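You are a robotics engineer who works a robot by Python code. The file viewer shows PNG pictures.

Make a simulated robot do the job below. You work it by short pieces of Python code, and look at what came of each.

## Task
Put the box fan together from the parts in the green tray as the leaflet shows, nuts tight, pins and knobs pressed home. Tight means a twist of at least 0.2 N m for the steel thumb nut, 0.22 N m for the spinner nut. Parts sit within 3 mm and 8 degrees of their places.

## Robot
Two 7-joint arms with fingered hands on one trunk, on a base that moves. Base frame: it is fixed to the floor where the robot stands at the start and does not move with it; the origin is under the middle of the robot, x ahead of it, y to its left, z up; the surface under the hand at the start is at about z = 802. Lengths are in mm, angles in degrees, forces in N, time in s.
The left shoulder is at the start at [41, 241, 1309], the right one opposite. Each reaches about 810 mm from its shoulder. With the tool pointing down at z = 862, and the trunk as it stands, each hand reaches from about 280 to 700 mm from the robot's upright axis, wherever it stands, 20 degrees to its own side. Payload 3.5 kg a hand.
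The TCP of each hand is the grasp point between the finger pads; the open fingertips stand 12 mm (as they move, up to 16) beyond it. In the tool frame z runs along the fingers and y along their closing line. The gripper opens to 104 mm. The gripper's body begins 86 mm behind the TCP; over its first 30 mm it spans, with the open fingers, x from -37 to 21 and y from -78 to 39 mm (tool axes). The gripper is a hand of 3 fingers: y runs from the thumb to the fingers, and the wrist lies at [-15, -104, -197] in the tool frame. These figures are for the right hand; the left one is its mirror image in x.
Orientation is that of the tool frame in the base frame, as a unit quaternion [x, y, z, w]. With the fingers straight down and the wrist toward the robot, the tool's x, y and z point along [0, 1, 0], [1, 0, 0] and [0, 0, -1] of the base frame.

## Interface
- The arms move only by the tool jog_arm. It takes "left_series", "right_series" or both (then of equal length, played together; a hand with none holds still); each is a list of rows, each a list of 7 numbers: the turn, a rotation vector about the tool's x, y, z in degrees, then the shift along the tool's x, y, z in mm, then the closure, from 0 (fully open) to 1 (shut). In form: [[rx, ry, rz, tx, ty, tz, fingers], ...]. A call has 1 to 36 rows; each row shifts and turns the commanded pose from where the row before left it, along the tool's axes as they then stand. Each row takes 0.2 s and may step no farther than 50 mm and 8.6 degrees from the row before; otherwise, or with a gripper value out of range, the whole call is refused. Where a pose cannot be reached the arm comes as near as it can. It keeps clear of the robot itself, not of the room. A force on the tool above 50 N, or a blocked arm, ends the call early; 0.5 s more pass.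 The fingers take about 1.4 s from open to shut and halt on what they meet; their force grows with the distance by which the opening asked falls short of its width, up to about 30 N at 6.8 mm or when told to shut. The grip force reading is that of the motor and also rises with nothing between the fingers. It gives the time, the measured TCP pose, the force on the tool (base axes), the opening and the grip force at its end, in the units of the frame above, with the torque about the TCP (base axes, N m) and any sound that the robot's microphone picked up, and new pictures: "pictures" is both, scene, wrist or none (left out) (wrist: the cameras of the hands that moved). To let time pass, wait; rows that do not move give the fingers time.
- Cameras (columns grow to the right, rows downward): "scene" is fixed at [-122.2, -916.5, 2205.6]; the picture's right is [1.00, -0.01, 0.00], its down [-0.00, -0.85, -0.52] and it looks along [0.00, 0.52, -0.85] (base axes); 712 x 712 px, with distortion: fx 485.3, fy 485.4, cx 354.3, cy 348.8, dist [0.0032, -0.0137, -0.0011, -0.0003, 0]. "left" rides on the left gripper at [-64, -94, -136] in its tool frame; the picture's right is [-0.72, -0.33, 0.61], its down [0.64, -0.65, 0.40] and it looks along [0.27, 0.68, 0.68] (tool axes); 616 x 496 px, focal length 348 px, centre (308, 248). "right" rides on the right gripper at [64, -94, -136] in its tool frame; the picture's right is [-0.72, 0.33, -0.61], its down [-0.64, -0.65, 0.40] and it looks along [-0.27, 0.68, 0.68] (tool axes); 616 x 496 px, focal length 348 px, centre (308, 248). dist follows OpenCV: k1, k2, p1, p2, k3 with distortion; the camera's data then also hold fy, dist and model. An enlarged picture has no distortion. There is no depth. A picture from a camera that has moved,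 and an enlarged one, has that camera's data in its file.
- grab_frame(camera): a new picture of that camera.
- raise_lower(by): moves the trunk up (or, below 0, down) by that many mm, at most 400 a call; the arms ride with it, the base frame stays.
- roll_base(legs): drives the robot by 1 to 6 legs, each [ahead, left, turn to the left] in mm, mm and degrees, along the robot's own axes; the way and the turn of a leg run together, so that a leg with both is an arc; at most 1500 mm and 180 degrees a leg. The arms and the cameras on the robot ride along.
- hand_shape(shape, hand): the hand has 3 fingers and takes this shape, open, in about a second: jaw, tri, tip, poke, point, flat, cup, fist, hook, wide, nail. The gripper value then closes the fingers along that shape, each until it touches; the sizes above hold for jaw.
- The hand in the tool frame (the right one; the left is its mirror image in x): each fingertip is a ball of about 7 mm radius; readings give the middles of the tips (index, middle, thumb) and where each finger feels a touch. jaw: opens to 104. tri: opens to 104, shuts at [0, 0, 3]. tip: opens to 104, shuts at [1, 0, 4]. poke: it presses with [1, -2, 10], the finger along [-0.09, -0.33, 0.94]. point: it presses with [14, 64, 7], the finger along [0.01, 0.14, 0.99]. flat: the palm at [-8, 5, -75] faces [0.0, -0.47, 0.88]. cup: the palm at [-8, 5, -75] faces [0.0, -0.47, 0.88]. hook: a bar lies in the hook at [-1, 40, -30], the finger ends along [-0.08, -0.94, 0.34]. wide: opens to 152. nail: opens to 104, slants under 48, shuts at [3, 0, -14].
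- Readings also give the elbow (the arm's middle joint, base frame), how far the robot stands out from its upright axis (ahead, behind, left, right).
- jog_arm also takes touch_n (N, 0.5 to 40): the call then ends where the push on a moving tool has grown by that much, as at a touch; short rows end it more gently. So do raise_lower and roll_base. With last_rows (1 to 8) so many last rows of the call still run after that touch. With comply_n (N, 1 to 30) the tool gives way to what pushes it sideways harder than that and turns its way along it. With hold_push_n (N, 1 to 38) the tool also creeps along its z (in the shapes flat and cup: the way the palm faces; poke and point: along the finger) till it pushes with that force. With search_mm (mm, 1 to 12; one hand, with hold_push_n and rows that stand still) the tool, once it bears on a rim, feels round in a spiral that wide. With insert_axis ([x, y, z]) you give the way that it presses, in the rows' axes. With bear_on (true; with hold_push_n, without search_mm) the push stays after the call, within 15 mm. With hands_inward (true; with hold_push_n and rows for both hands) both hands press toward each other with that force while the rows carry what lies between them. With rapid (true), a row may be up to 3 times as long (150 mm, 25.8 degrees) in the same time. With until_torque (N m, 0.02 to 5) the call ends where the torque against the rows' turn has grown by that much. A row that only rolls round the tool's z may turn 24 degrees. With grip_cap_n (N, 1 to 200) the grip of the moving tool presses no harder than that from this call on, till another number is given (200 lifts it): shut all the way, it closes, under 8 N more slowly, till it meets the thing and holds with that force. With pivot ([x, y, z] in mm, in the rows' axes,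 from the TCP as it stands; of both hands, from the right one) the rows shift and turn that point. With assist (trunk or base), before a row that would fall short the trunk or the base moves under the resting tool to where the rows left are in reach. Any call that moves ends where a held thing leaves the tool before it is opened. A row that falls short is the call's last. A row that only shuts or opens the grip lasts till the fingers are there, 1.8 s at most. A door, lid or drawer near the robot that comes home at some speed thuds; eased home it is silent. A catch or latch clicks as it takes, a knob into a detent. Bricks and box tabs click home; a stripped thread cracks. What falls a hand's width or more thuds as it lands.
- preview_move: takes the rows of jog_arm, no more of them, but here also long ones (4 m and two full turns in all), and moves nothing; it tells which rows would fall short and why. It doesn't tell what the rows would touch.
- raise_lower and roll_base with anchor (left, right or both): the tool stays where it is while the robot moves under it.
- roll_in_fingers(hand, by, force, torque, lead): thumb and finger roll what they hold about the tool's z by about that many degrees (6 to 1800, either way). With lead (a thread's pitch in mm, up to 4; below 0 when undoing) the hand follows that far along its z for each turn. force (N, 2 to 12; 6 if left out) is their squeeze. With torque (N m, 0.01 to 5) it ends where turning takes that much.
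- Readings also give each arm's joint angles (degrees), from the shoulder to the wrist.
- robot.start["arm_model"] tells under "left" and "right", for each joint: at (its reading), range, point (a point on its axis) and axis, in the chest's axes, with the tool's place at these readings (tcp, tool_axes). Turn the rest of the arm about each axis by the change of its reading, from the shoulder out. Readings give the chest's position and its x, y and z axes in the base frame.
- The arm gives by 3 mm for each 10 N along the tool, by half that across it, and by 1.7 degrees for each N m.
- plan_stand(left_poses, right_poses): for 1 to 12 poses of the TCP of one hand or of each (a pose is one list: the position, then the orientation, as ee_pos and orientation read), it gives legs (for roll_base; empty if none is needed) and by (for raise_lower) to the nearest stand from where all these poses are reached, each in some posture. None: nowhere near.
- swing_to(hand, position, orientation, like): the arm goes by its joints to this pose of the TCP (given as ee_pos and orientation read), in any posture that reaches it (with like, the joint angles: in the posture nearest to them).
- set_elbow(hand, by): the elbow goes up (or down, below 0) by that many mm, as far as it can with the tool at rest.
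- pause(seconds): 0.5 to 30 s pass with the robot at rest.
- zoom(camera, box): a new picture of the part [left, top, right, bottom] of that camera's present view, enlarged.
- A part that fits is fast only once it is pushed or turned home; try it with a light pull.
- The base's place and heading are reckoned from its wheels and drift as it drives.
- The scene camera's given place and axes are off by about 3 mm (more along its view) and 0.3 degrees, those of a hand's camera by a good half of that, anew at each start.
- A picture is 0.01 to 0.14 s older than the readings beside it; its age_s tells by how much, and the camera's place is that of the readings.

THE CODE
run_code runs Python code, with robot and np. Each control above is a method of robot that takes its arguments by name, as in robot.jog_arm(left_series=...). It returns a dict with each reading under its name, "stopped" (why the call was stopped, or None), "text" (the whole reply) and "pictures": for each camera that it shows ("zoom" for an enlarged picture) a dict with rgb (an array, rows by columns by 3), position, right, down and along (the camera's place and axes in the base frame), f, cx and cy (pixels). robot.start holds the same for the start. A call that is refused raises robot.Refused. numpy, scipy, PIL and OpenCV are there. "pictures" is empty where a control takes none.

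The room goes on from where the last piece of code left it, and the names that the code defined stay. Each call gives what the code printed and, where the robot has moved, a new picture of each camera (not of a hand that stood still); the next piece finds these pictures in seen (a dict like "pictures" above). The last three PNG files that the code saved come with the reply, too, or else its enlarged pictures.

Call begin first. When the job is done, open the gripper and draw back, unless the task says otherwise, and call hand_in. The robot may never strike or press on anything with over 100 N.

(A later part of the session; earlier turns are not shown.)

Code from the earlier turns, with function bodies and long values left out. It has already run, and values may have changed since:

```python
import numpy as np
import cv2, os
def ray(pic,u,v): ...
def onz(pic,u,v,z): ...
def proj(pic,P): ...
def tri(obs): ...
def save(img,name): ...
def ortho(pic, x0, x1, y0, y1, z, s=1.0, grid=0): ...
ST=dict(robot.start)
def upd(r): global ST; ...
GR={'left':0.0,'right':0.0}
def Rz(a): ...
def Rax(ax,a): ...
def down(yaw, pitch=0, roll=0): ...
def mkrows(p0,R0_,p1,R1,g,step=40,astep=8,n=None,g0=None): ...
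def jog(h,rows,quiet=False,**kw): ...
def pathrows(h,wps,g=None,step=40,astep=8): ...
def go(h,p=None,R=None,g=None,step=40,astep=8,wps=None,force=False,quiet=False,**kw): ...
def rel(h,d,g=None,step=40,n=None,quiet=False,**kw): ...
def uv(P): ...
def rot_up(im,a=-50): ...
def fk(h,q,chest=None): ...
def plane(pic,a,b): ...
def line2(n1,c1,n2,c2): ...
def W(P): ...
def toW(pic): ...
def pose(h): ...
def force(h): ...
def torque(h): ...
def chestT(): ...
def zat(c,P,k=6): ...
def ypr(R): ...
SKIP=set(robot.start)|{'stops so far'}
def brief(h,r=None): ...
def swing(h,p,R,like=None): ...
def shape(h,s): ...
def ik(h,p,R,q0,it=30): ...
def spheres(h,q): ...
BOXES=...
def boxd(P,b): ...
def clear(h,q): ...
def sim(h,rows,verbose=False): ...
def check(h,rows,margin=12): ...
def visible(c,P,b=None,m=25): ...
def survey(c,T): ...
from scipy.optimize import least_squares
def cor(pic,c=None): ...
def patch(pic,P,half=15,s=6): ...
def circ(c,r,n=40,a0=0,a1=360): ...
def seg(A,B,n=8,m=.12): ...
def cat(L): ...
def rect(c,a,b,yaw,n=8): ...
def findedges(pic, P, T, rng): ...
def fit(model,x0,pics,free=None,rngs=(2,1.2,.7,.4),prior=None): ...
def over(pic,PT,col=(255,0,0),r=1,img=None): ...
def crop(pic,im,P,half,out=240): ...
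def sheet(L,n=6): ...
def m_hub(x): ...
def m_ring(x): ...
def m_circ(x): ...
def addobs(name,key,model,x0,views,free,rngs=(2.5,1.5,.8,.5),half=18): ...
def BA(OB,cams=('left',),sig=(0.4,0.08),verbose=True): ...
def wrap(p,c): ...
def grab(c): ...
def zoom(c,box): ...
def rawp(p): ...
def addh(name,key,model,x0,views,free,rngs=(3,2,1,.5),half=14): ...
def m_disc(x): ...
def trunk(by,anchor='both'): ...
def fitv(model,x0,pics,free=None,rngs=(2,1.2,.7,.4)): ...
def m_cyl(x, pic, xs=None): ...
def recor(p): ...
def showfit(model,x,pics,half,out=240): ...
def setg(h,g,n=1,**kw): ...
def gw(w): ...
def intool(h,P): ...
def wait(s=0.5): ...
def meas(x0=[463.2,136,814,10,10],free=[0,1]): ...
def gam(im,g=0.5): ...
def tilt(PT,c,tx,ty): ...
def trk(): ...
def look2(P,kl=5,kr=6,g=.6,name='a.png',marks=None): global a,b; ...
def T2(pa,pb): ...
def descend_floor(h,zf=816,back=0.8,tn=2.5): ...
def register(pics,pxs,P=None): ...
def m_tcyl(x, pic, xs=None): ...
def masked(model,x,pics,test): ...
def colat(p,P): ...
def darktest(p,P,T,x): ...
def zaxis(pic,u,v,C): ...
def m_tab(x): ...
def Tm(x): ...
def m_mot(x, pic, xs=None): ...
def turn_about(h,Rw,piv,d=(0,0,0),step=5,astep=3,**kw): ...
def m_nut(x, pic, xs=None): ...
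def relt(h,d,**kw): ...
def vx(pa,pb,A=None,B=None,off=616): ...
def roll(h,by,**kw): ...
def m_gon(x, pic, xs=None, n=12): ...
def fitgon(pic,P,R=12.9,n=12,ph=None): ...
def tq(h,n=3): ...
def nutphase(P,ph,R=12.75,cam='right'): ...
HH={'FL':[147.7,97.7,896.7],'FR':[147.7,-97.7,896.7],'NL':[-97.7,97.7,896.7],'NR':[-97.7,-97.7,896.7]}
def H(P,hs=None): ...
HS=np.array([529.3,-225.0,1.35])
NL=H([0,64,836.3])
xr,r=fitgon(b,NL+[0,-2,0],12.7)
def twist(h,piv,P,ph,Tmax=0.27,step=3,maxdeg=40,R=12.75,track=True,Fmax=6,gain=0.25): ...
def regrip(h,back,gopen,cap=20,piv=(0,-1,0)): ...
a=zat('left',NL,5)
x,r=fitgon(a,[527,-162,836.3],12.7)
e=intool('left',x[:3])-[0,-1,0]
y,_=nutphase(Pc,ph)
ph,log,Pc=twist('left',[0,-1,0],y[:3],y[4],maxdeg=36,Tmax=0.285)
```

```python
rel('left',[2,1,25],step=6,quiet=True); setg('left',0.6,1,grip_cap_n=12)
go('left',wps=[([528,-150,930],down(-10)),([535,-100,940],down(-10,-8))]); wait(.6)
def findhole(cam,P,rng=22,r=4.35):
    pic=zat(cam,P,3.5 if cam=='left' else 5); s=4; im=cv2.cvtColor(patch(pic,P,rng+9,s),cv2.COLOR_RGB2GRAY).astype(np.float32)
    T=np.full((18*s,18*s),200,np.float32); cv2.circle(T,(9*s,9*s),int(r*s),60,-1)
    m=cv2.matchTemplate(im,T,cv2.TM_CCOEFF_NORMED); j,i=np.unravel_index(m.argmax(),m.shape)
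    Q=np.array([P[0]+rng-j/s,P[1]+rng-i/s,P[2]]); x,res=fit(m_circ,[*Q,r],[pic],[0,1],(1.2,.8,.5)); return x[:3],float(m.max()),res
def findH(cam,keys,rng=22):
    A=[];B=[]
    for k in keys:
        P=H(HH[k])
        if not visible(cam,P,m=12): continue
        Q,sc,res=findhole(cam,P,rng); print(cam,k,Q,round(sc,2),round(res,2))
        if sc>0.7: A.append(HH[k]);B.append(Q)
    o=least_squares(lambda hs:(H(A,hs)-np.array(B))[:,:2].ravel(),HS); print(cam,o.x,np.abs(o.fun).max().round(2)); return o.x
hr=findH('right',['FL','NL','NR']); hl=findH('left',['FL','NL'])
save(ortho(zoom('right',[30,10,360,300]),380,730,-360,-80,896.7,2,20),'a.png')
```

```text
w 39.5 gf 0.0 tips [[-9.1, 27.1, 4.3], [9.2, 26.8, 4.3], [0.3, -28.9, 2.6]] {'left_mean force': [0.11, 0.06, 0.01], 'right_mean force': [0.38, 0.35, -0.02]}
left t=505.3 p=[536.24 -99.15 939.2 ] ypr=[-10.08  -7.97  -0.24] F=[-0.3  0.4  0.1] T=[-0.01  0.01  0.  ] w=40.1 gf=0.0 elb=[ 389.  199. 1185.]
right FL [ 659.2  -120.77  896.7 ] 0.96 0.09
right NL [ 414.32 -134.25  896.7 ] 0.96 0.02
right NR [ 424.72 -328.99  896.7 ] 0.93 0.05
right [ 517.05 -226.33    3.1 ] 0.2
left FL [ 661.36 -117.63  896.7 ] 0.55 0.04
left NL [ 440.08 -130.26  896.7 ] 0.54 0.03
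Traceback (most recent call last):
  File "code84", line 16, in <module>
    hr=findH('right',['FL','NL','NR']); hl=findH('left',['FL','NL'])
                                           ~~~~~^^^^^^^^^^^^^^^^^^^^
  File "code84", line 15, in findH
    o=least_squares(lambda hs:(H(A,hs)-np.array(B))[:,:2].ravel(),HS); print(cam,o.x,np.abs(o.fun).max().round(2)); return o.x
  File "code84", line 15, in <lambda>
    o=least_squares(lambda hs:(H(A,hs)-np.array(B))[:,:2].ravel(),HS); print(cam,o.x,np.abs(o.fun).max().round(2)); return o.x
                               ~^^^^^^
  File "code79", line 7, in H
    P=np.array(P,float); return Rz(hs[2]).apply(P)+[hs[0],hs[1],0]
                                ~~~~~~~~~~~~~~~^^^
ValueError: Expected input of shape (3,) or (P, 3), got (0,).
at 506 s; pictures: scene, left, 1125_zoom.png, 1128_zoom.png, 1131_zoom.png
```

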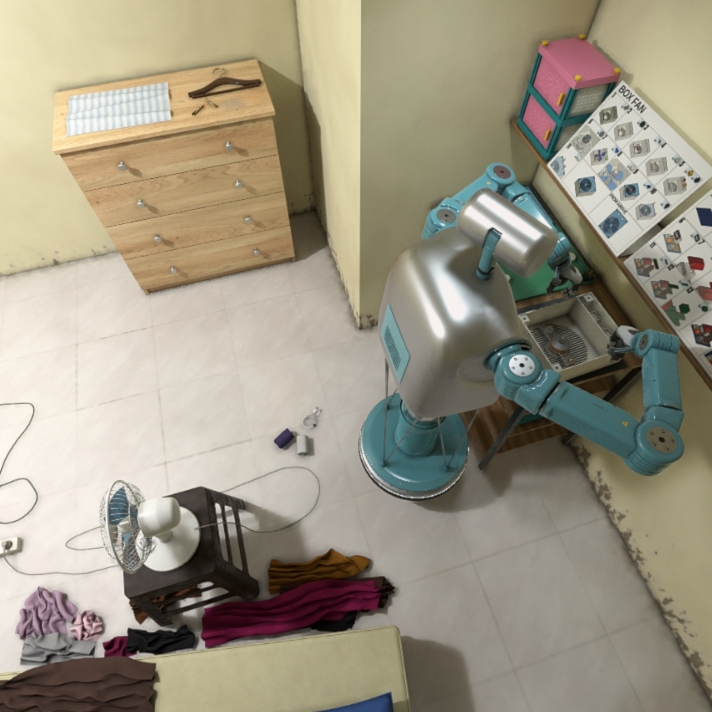

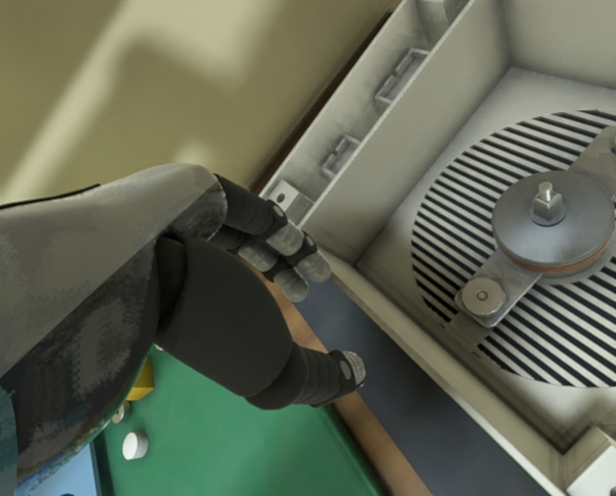

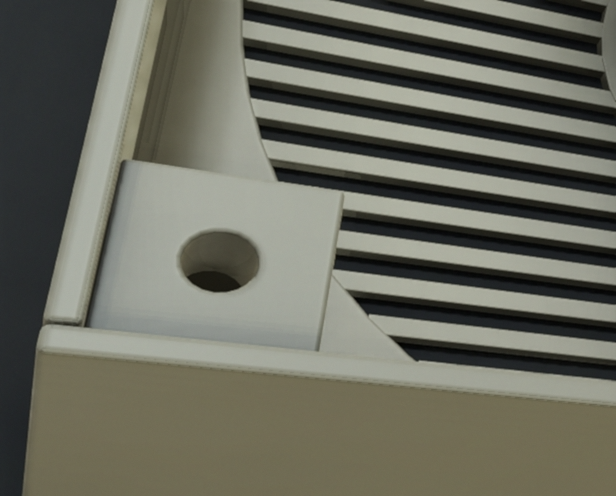

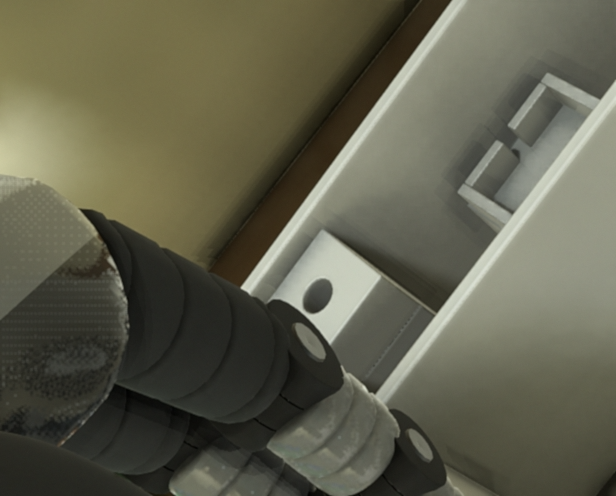

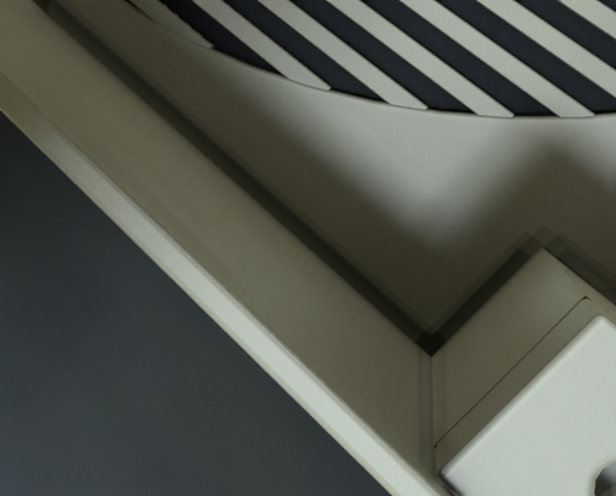

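```python
HS=np.array([518.2,-224.1,3.1]); BOXES['housing']=([395,-350,800],[698,-98,900])
def center_on(P,yaw,ztcp,want=(0.5,-1.0),R=12.7,n=12):
    go('left',[P[0],P[1],max(pose('left')[0][2],ztcp+25)],down(yaw),quiet=True)
    go('left',[P[0],P[1],ztcp+14],down(yaw),step=15,quiet=True); wait(.5)
    pic=zat('left',P,4.5); x,r=fitgon(pic,P,R,n); e=intool('left',x[:3])
    relt('left',[e[0]-want[0],e[1]-want[1],pose('left')[0][2]-ztcp],step=3,touch_n=3,quiet=True); wait(.5)
    pic=zat('left',P,4.5); x,r=fitgon(pic,x[:3],R,n); e=intool('left',x[:3]); print('centred',x,round(r,3),e)
    if np.linalg.norm(e[:2]-want)>0.7: relt('left',[e[0]-want[0],e[1]-want[1],0],quiet=True)
    return x
def quick(h,steps,cap,gopen,piv=(0,-1,0),Tmax=0.28,per=4):
    setg(h,1.0,1,grip_cap_n=cap)
    for k in range(6):
        if ST[h+'_grip_force']>0.8*cap: break
        jog(h,[[0,0,0,0,0,0,1.0]],quiet=True)
    for n in steps:
        r=jog(h,[[0,0,per,0,0,0,1.0]]*n,quiet=True,pivot=[float(v) for v in piv])
        T=torque(h);F=force(h); print(f'yaw {ypr(pose(h)[1])[0]:.1f} Tz {T[2]:.3f} F {F.round(1)} w {ST[h+"_grip_width"]} gf {ST[h+"_grip_force"]}',{k:v for k,v in r.items() if k not in SKIP and 'mean force' not in k and 'joints allow' not in k})
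        if r['stopped'] or T[2]>Tmax or np.linalg.norm(F[:2])>6: break
    setg(h,gopen,1)
NL=H([0,64,836.3]); NRr=H([0,-64,836.3]); setg('left',0.63,1)
x=center_on(NL,22,835.5)
y0,_=fitgon(zat('right',NL,6),NL+[-1,-2,0],12.75); print(y0)
quick('left',[5,3,2,2],20,0.63); wait(.5)
y1,_=fitgon(zat('right',NL,6),y0[:3],12.75); print(y1,'turned',(y0[4]-y1[4])%30)
look2(NL,5,6,1.0)
```

```text
w 38.4 gf 0.0 tips [[-8.5, 25.6, 4.5], [8.7, 27.2, 4.4], [-0.5, -27.0, 2.8]] {'left_mean force': [-0.03, -0.05, -0.25], 'right_mean force': [-0.15, 0.03, -0.06]}
centred [ 514.43 -160.51  836.3    12.77   23.82] 0.016 [ 1.72 -1.39 -0.4 ]
[ 513.6  -163.15  836.3    12.78   -6.53]
w 17.1 gf 20.4 tips [[-9.4, 13.0, 3.4], [9.1, 13.6, 3.8], [0.6, -18.4, 3.3]] {'left_mean force': [0.16, -0.06, 0.07], 'left_touch': [[-6.7, 8.3, 3.4], [7.2, 9.7, 3.5], [0.5, -13.4, 3.4]], 'right_mean force': [0.12, 0.04, 0.02]}
yaw 2.1 Tz 0.200 F [0.  0.  0.7] w 14.3 gf 19.3 {'left_touch': [[-7.5, 8.9, 3.8], [6.1, 8.2, 4.7], [-2.7, -14.6, 2.6]]}
yaw -10.0 Tz 0.230 F [-0.2 -3.5 -0.4] w 14.1 gf 19.8 {'left_touch': [[-6.0, 8.7, 3.7], [5.7, 10.2, 3.9], [-1.8, -13.2, 3.4]]}
yaw -18.1 Tz 0.200 F [-0.6  0.2 -0.1] w 13.3 gf 19.8 {'left_touch': [[-6.9, 9.3, 4.0], [6.1, 10.9, 4.2], [5.8, -11.8, 2.5]]}
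yaw -25.9 Tz 0.170 F [-0.8  2.8  0.2] w 14.0 gf 20.6 {'left_touch': [[-6.6, 9.7, 4.0], [5.1, 9.8, 4.2], [2.4, -12.4, 3.1]]}
w 39.2 gf 0.0 tips [[-8.8, 27.1, 4.2], [9.4, 27.2, 3.6], [1.8, -28.7, 3.5]] {'left_mean force': [-0.2, 1.36, 0.24], 'right_mean force': [0.04, 0.12, 0.04]}
[ 513.62 -163.18  836.3    12.78   14.53] turned 8.936475646762762
at 520 s; pictures: scene, left, a.png
```

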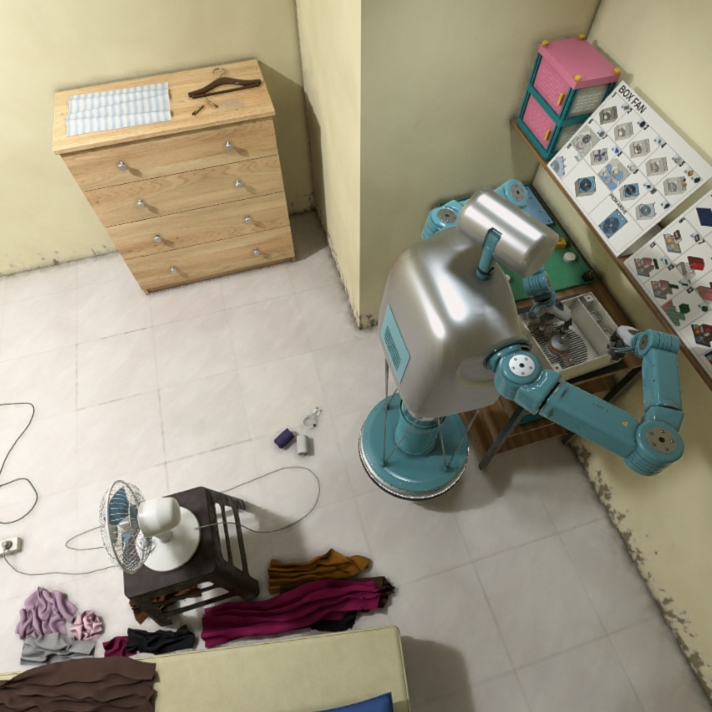

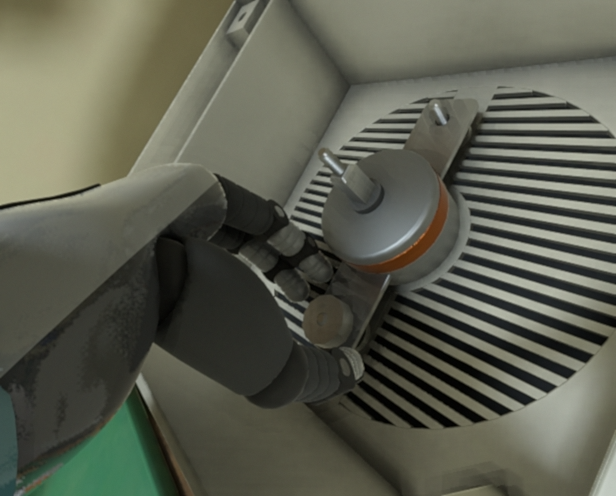

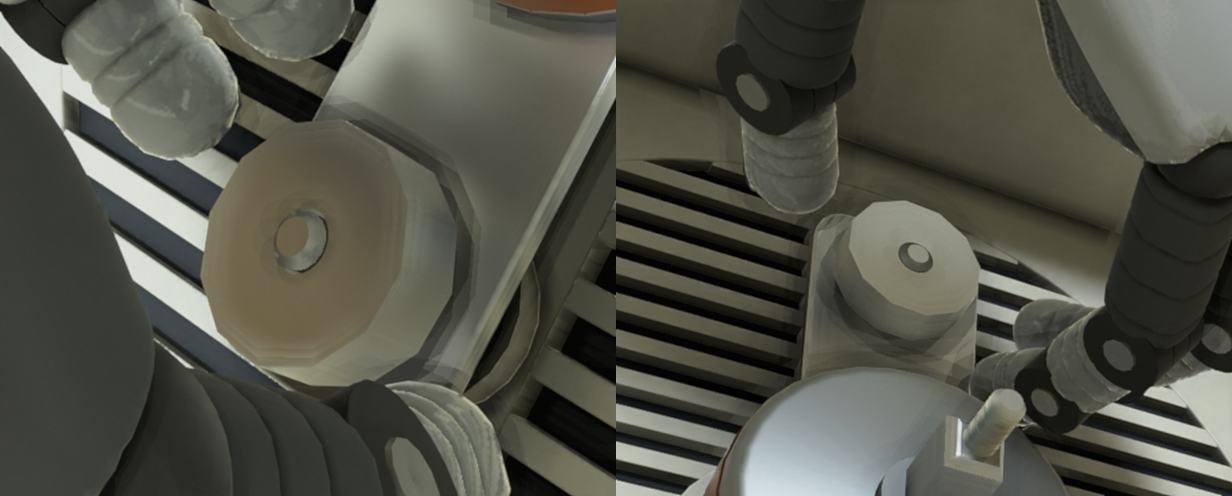

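```python
jog('left',[[0,0,-8,0,0,0,GR['left']]]*6,quiet=True,pivot=[0,-1,0]); wait(.5)
pic=zat('left',NL,4.5); x,r=fitgon(pic,x[:3],12.7); e=intool('left',x[:3]); print(x,e); relt('left',[e[0]-0.7,e[1]+1,0],quiet=True)
quick('left',[6,3,2],27,0.63); wait(.5)
y2,_=fitgon(zat('right',NL,6),y1[:3],12.75); print(y2,'turned',(y1[4]-y2[4])%30)
look2(NL,5,6,1.0)
```

```text
[ 514.59 -160.19  836.3    12.7    14.03] [ 0.23 -0.06 -1.5 ]
w 14.3 gf 27.2 tips [[-10.4, 10.6, 4.1], [11.1, 11.8, 3.1], [0.3, -17.1, 1.8]] {'left_mean force': [0.14, 0.02, 0.01], 'left_touch': [[-6.8, 7.6, 3.8], [7.3, 8.9, 3.2], [0.2, -12.9, 2.0]], 'right_mean force': [-0.04, -0.08, 0.22]}
yaw -2.0 Tz 0.160 F [-0.  -1.6  1. ] w 12.6 gf 27.3 {'left_touch': [[-7.7, 6.5, 4.0], [7.1, 8.2, 2.3], [-2.7, -12.4, 1.8]]}
yaw -14.2 Tz 0.210 F [-1.1 -5.5 -0.4] w 12.6 gf 26.9 {'left_touch': [[-6.2, 7.3, 3.7], [7.4, 10.5, 3.9], [-2.1, -11.9, 2.1]]}
yaw -22.9 Tz -0.160 F [ -4.1 -10.2   4.3] w 6.8 gf 26.8 {'left_touch': [[-12.0, 7.2, -7.2], [13.8, 10.9, 5.0], [6.3, -5.5, 0.9]]}
w 47.4 gf 0.0 tips [[-8.2, 47.7, 2.1], [9.3, 26.4, 4.0], [0.0, -26.4, 3.2]] {'left_mean force': [-3.79, 3.81, 3.79], 'left_touch': [[-13.7, 46.5, 1.9], None, None], 'right_mean force': [-0.16, -0.03, 0.13]}
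[ 516.05 -163.48  836.3    13.21    5.41] turned 9.125426268952015
at 532 s; pictures: scene, left, a.png
```

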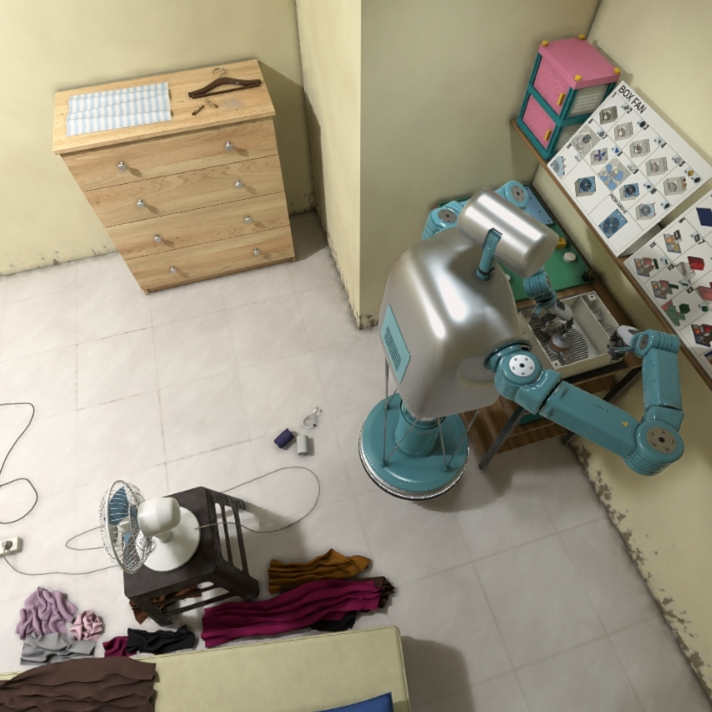

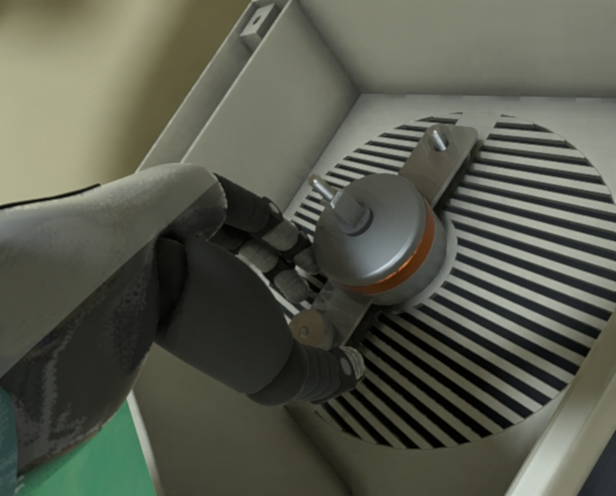

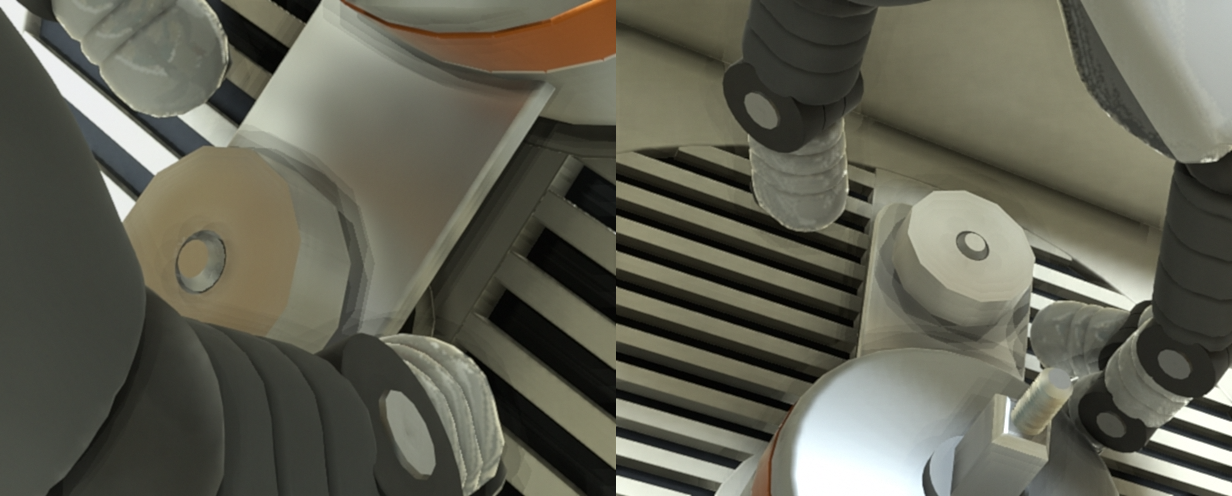

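```python
rel('left',[0,2,30],step=5); setg('left',0.6,1,grip_cap_n=12)
go('left',wps=[([522,-150,930],down(-10)),([535,-100,940],down(-10,-8))]); wait(.6)
def findH(cam,keys=('FL','NL','NR'),rng=22,quiet=False):
    A=[];B=[]
    for k in keys:
        P=H(HH[k])
        if not visible(cam,P,m=12): continue
        Q,sc,res=findhole(cam,P,rng)
        if not quiet: print(cam,k,Q,round(sc,2),round(res,2))
        if sc>0.7: A.append(HH[k]);B.append(Q)
    if len(A)<2: print('too few'); return None
    o=least_squares(lambda hs:(H(A,hs)-np.array(B))[:,:2].ravel(),HS); print(cam,o.x,np.abs(o.fun).max().round(2)); return o.x
hr=findH('right'); HS=hr+[1.1,2.2,0]
NL=H([0,64,836.3]); NRr=H([0,-64,836.3])
pic=zat('right',NL,6); y2,r=fitgon(pic,NL+[-1,-2,0],12.75); print(y2,r,'rel phase',(y2[4]-HS[2])%30,'was',(y1[4]-3.1)%30)
save(over(pic,m_gon(y2,pic)),'a.png')
```

```text
left t=533.6 p=[ 518.41 -159.16  864.9 ] ypr=[-22.32   0.09  -0.08] F=[-0.4  0.4 -0.3] T=[ 0.02 -0.02 -0.04] w=38.1 gf=0.0 elb=[ 416.  154. 1172.]
w 41.3 gf 0.1 tips [[-8.8, 28.3, 4.4], [9.0, 28.7, 4.5], [0.5, -28.5, 2.8]] {'left_mean force': [0.27, 0.12, -0.14], 'right_mean force': [-0.2, -0.05, 0.09]}
left t=535.4 p=[531.86 -99.56 940.7 ] ypr=[-10.07  -8.12  -0.07] F=[-0.1  0.9  1. ] T=[0.01 0.02 0.02] w=41.3 gf=0.1 elb=[ 398.  189. 1223.]
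right FL [ 669.65 -120.24  896.7 ] 0.96 0.09
right NL [ 424.39 -124.38  896.7 ] 0.96 0.03
right NR [ 427.31 -319.39  896.7 ] 0.94 0.04
right [ 523.53 -220.32    0.9 ] 0.21
[ 522.48 -157.06  836.3    12.77   12.34] 0.015621752799901844 rel phase 11.433463960866606 was 11.430791443827276
at 536 s; pictures: scene, left, a.png
```

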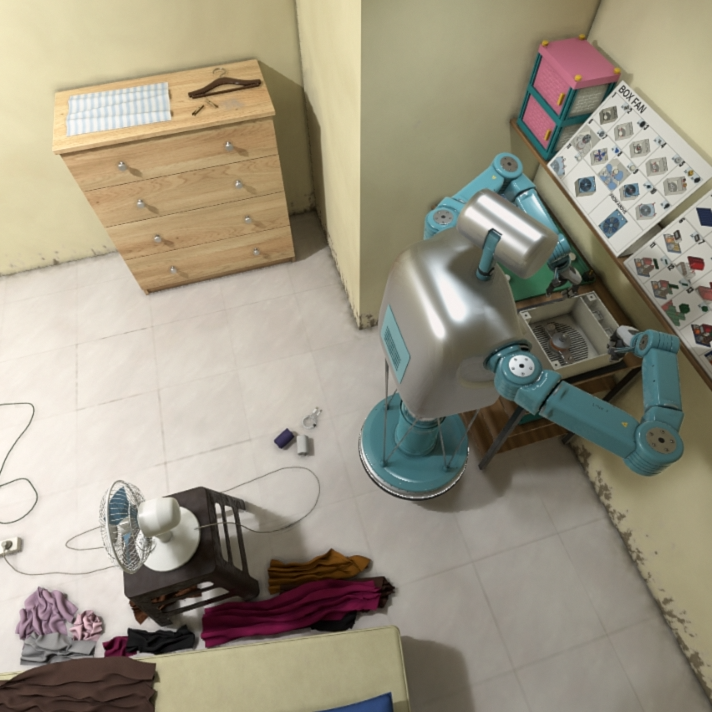

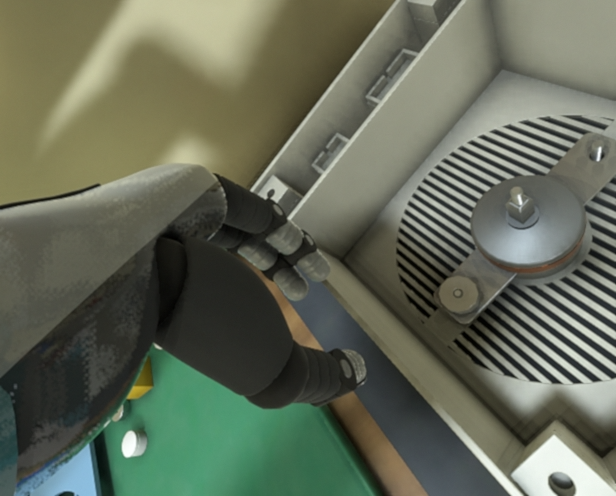

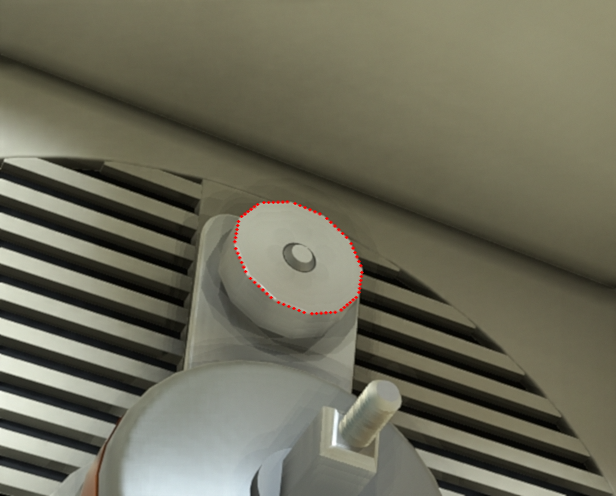

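```python
BOXES['housing']=([405,-342,800],[702,-96,900])
go('left',wps=[([545,50,935],down(0)),([590,230,890],down(5))])
trunk(-70)
shape('left','tip'); setg('left',0.62,1)
go('left',wps=[([630,240,850],down(5)),([737.8,240.6,840],down(5))],step=25); wait(.6)
pic=zat('left',[737.8,240.6,812],4); x,r=fitgon(pic,[737.8,240.6,816.3],12.7); print(x,r,intool('left',x[:3]))
save(over(pic,m_gon(x,pic)),'a.png')
```

```text
left t=538.2 p=[593.25 229.16 889.3 ] ypr=[ 5.03 -0.12 -0.22] F=[-0.2  0.6 -0.2] T=[-0.04  0.01 -0.01] w=41.3 gf=0.1 elb=[ 250.  319. 1206.]
left t=540.0 p=[593.82 228.99 890.2 ] ypr=[ 5.03 -0.03 -0.16] F=[-0.  -0.7 -0.7] T=[-0.   -0.01 -0.02] w=41.3 gf=0.1 elb=[ 231.  326. 1149.]
right t=540.0 p=[ 521.  -384.5 1019.4] ypr=[59.87 -2.9   0.1 ] F=[ 0.3 -0.4 -0.1] T=[ 0.04 -0.01  0.  ] w=10.0 gf=0.1 elb=[ 322. -696. 1186.]
chest [ 137.45 -206.69 1150.7 ]
left t=540.9 p=[593.92 228.96 890.  ] ypr=[ 5.03 -0.03 -0.16] F=[-0.2  0.6 -0.2] T=[ 0.    0.01 -0.02] w=94.5 gf=0.2 elb=[ 232.  326. 1149.]
[[-0.8, 54.7, 4.0], [9.1, -3.8, -43.0], [0.0, -59.0, 1.7]]
w 39.1 gf 0.1 tips [[-1.1, 27.5, 4.3], [9.1, -3.8, -46.9], [0.1, -27.9, 2.9]] {'left_mean force': [-0.01, 0.01, 0.06], 'right_mean force': [-0.11, -0.08, 0.14]}
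near (23, 'wrist', 'shelf', 6)
left t=544.9 p=[737.81 239.93 837.9 ] ypr=[ 4.94 -0.19  0.28] F=[-0.9  0.2  0. ] T=[0.   0.01 0.  ] w=39.2 gf=0.0 elb=[ 372.  252. 1127.]
[734.57 238.54 816.3   12.83  22.92] 0.024499323313934143 [-1.25 -3.94 21.69]
at 545 s; pictures: scene, left, a.png
```

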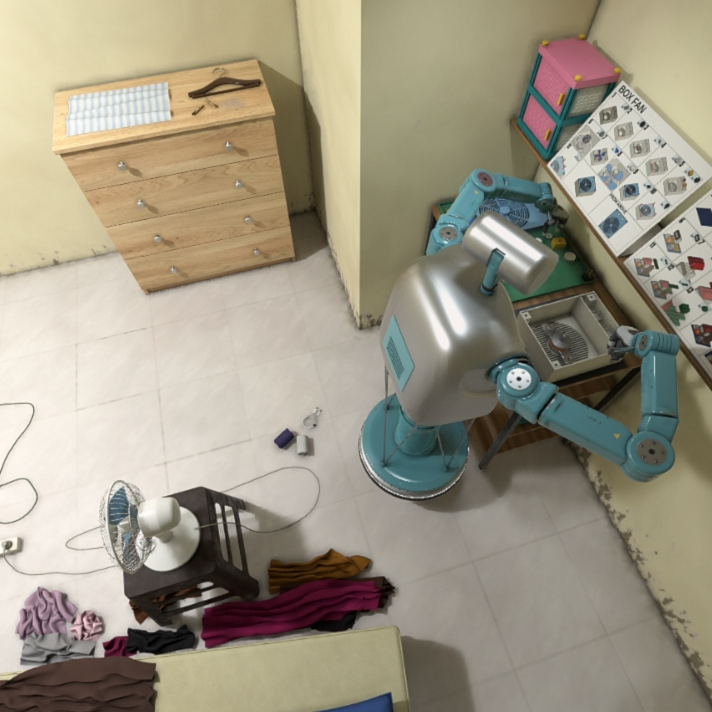

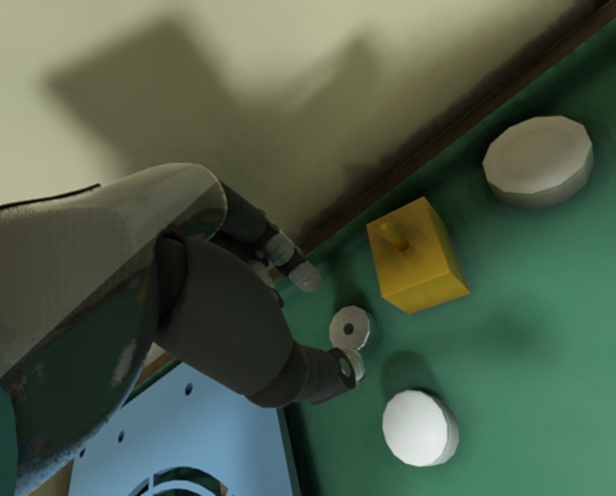

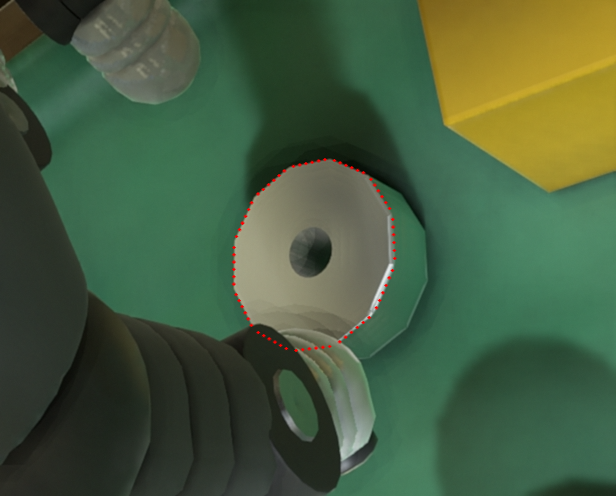

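```python
p=pose('left')[0]; go('left',[x[0]+1.0,x[1]+0.5,830],down(8),step=5,force=True,quiet=True)
descend_floor('left',back=0.5); wait(.5)
p=pose('left')[0]
pic=zat('left',x[:3],4); x,r=fitgon(pic,[x[0],x[1],p[2]-0.7],12.75); e=intool('left',x[:3]); print(x,r,e,ST['left_fingertips'])
relt('left',[e[0]+0.8,e[1]+1.5,0],quiet=True)
setg('left',1.0,1,grip_cap_n=8); wait(.5); brief('left')
rel('left',[0,0,22],step=8); wait(.5); print(ST['left_fingertips'])
p=pose('left')[0]
pic=zat('left',p,4); x,r=fitv(m_nut,[p[0],p[1],p[2]-0.7,12.5,3.25,0,0],[pic],[0,1],rngs=(3,2,1,.5)); 
x,r=fitv(m_nut,x,[pic],[0,1,5,6],rngs=(1,.5)); print(x,r,intool('left',x[:3]))
save(over(pic,m_nut(x,pic)),'a.png')
```

```text
left t=549.3 p=[734.85 239.01 815.9 ] ypr=[ 7.67  0.06 -0.1 ] F=[-1.1 -0.3  1.1] T=[-0.02 -0.02 -0.01] w=39.2 gf=0.1 elb=[ 372.  251. 1120.]
  STOPPED: stopped in row 10 (left hand): the force on the tool changed by as much as was asked; the commanded pose now lies on the row's line, as far along as the tool got
  left_touch: [[-2.5, 28.9, 11.8], None, None]
  stopped in row 10 (left hand): the force on the tool changed by as much as was asked; the commanded pose now lies on the row's line, as far along as the tool got
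left t=550.4 p=[734.85 239.01 815.7 ] ypr=[ 7.67  0.06 -0.1 ] F=[ 0.4 -0.4  0.9] T=[-0.02 -0.01  0.  ] w=41.1 gf=0.1 elb=[ 372.  251. 1120.]
[736.88 240.01 815.2   13.06  22.6 ] 0.007144468888824709 [0.77 2.05 0.7 ] [[-0.3, 27.4, 4.1], [9.1, -3.8, -46.9], [0.1, -27.9, 2.9]]
w 18.4 gf 8.1 tips [[-0.6, 14.7, 3.9], [9.4, -1.9, -52.7], [0.7, -18.4, 2.9]] {'left_mean force': [0.17, 0.08, 0.52], 'left_touch': [[-1.1, 10.8, 5.1], None, [-0.8, -14.4, 4.1]], 'right_mean force': [-0.02, 0.19, 0.03]}
left t=553.5 p=[737.64 241.85 816.4 ] ypr=[ 7.67  0.06 -0.1 ] F=[ 0.7 -0.   0. ] T=[-0.02  0.01 -0.06] w=18.4 gf=8.0 elb=[ 373.  247. 1122.]
left t=554.5 p=[738.09 242.34 838.7 ] ypr=[ 7.67  0.06 -0.1 ] F=[ 0.9  0.9 -0.9] T=[-0.02 -0.01  0.  ] w=18.5 gf=8.5 elb=[ 370.  255. 1130.]
  left_touch: [[-1.1, 9.9, 3.6], None, [-0.3, -14.1, 3.0]]
[[-0.6, 14.7, 3.9], [9.2, -2.3, -58.1], [0.7, -18.4, 2.9]]
[735.73 238.9  837.9   12.5    3.25   0.63  -1.19] 0.06987024237747 [-2.85 -3.12  0.7 ]
at 555 s; pictures: scene, left, a.png
```

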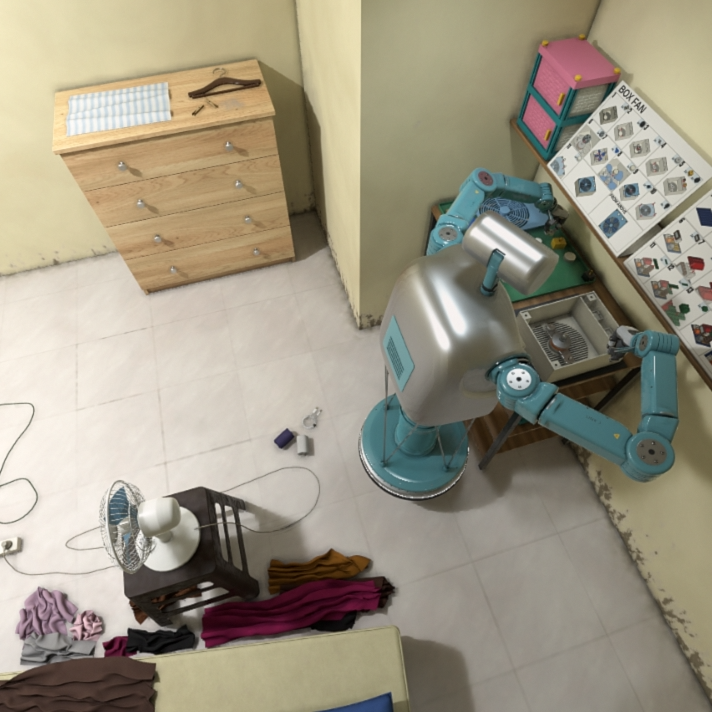

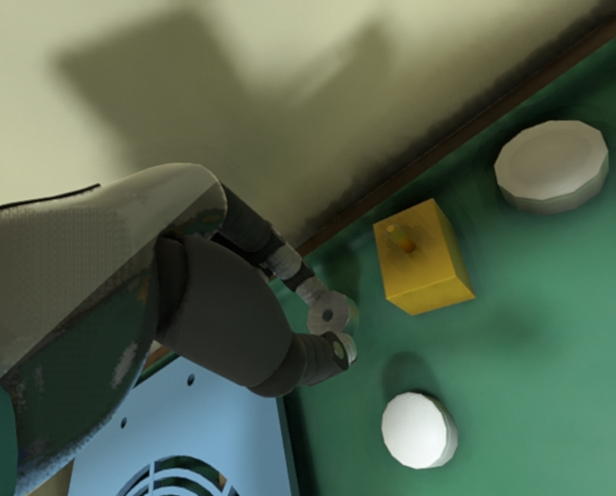

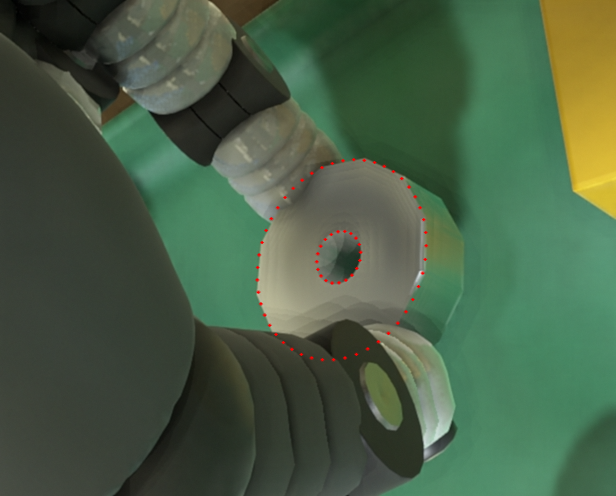

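```python
go('left',wps=[([700,240,850],down(5)),([620,240,855],down(0)),([560,180,935],down(0)),([530,-100,935],down(0)),([NRr[0],NRr[1],935],down(-5))],step=30)
go('left',[NRr[0]+2,NRr[1]+2.5,868],down(-5),step=15); wait(.6); brief('left')
look2(NRr+[0,0,12],6,6,1.0)
```

```text
near (20, 'wrist', 'shelf', 1)
left t=560.6 p=[ 527.96 -284.76  935.6 ] ypr=[-4.88 -0.02 -0.16] F=[-0.2  0.4  0.5] T=[ 0.01 -0.01 -0.02] w=17.4 gf=8.1 elb=[ 461.   14. 1179.]
  left_touch: [[0.6, 11.0, 4.1], None, [-1.7, -13.6, 3.3]]
left t=562.0 p=[ 526.87 -279.87  866.7 ] ypr=[-4.88  0.18  0.15] F=[-0.2  1.4 -0.6] T=[-0.03 -0.   -0.01] w=17.4 gf=8.1 elb=[ 465.    9. 1142.]
  left_touch: [[-0.5, 10.8, 3.8], None, [-0.2, -13.3, 3.3]]
left t=562.6 p=[ 526.81 -280.06  866.7 ] ypr=[-4.88  0.18  0.15] F=[ 0.   0.  -0.8] T=[ 0.01 -0.    0.04] w=17.4 gf=7.9 elb=[ 465.    9. 1142.]
at 563 s; pictures: scene, left, a.png
```

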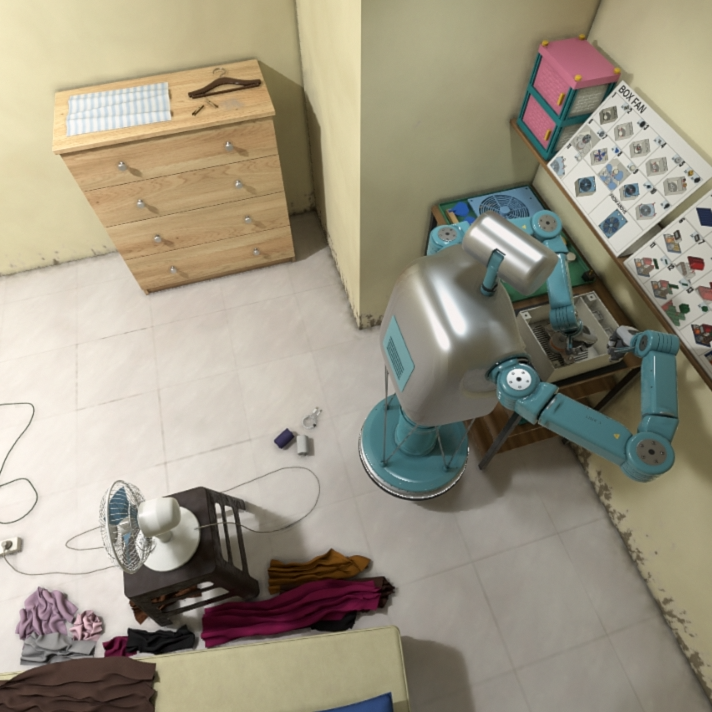

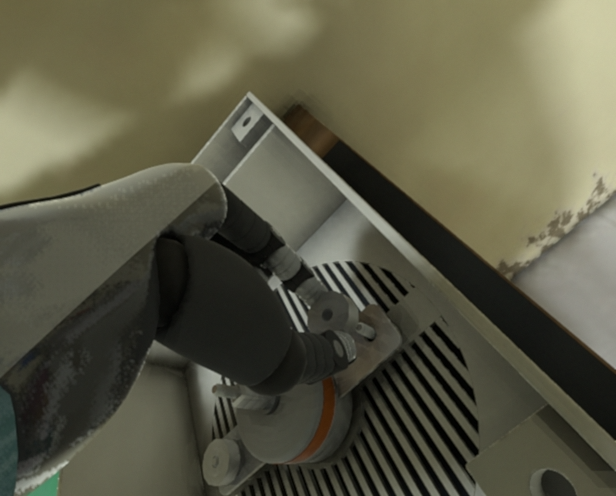

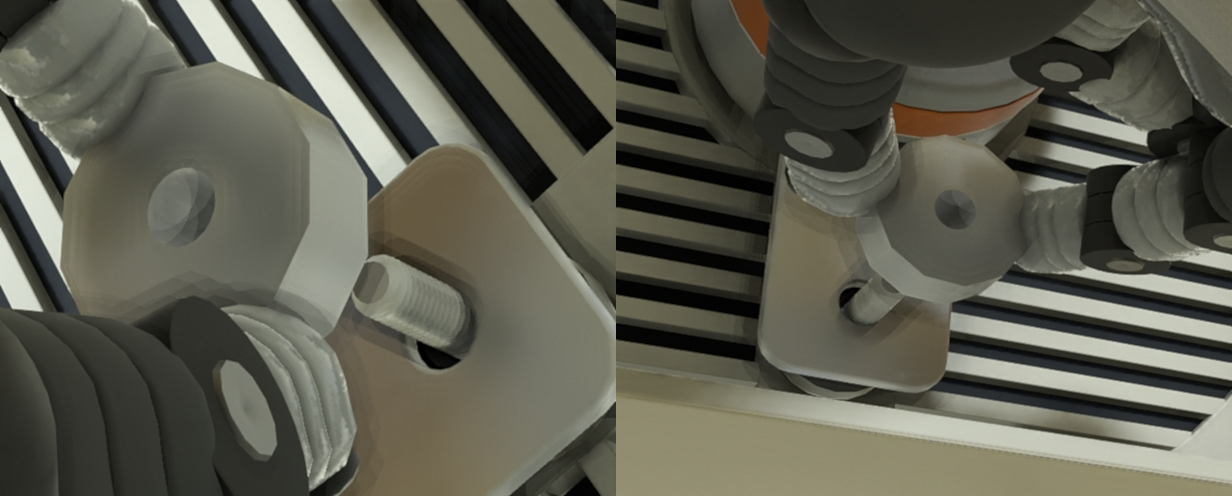

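```python
Ph=T2((181,207),(956,209)); Ps=T2((371,283),(888,286)); d=Ps-Ph; print(d, vx((371,283),(863,309))-vx((181,207),(956,209)))
rel('left',[d[0],d[1],0],quiet=True); wait(.6); brief('left')
look2(NRr+[0,0,12],6,6,1.0)
```

```text
[ 524.11 -282.05  866.79] [0.94, 0.94]
[ 524.69 -283.27  836.75] [1.57, 1.57]
[  0.58  -1.22 -30.04] [  0.48  -1.02 -29.27 -43.97]
left t=563.6 p=[ 527.69 -279.17  866.6 ] ypr=[-4.88  0.18  0.15] F=[-0.7  0.  -0.1] T=[ 0.   -0.02 -0.01] w=17.4 gf=7.1 elb=[ 464.   11. 1142.]
at 564 s; pictures: scene, a.png
```

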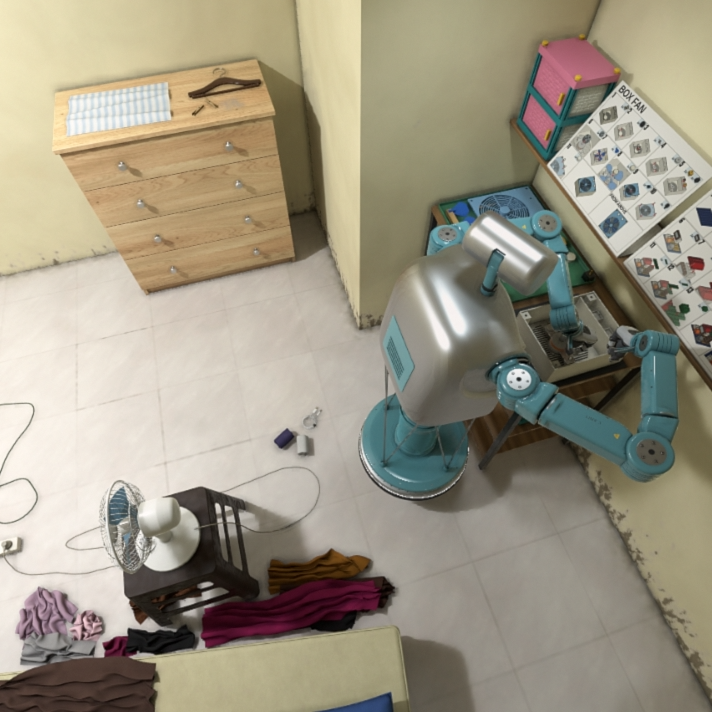

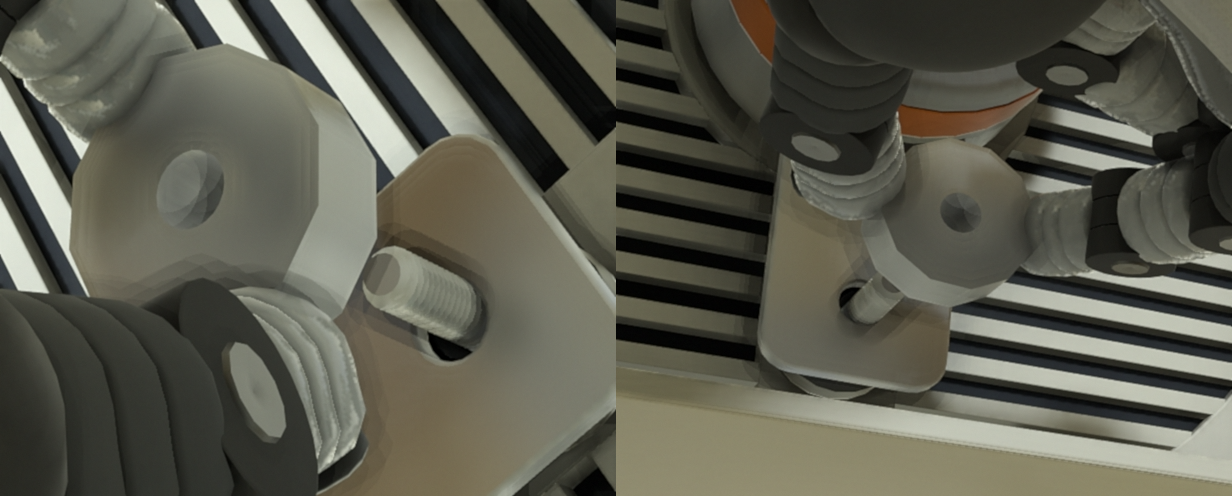

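```python
Ph=T2((190,189),(961,213)); Ps=T2((381,274),(888,286)); d=Ps-Ph; print(d)
rel('left',[d[0],d[1],-15],step=3,quiet=True); wait(.5)
r=rel('left',[0,0,-16],step=0.8,touch_n=2.5); wait(.6); brief('left')
look2(NRr,6,6,1.0)
```

```text
[ 524.29 -283.72  868.19] [0.58, 0.58]
[ 523.74 -284.74  839.05] [1.23, 1.23]
[ -0.54  -1.01 -29.14]
left t=569.6 p=[ 526.96 -280.62  840.1 ] ypr=[-4.88  0.18  0.15] F=[ 0.6  0.7 -0.8] T=[ 0.02 -0.05 -0.02] w=17.5 gf=8.0 elb=[ 463.    4. 1126.]
  STOPPED: stopped in row 17 (left hand): the force on the tool changed by as much as was asked; the commanded pose now lies on the row's line, as far along as the tool got
  left_touch: [[0.2, 10.8, 3.5], None, [-1.4, -13.4, 3.8]]
  stopped in row 17 (left hand): the force on the tool changed by as much as was asked; the commanded pose now lies on the row's line, as far along as the tool got
left t=570.2 p=[ 526.84 -280.69  840.4 ] ypr=[-4.8   0.18  0.15] F=[ 3.2  1.  -2.6] T=[-0.03 -0.03  0.  ] w=17.5 gf=8.5 elb=[ 463.    4. 1126.]
at 570 s; pictures: scene, left, a.png
```

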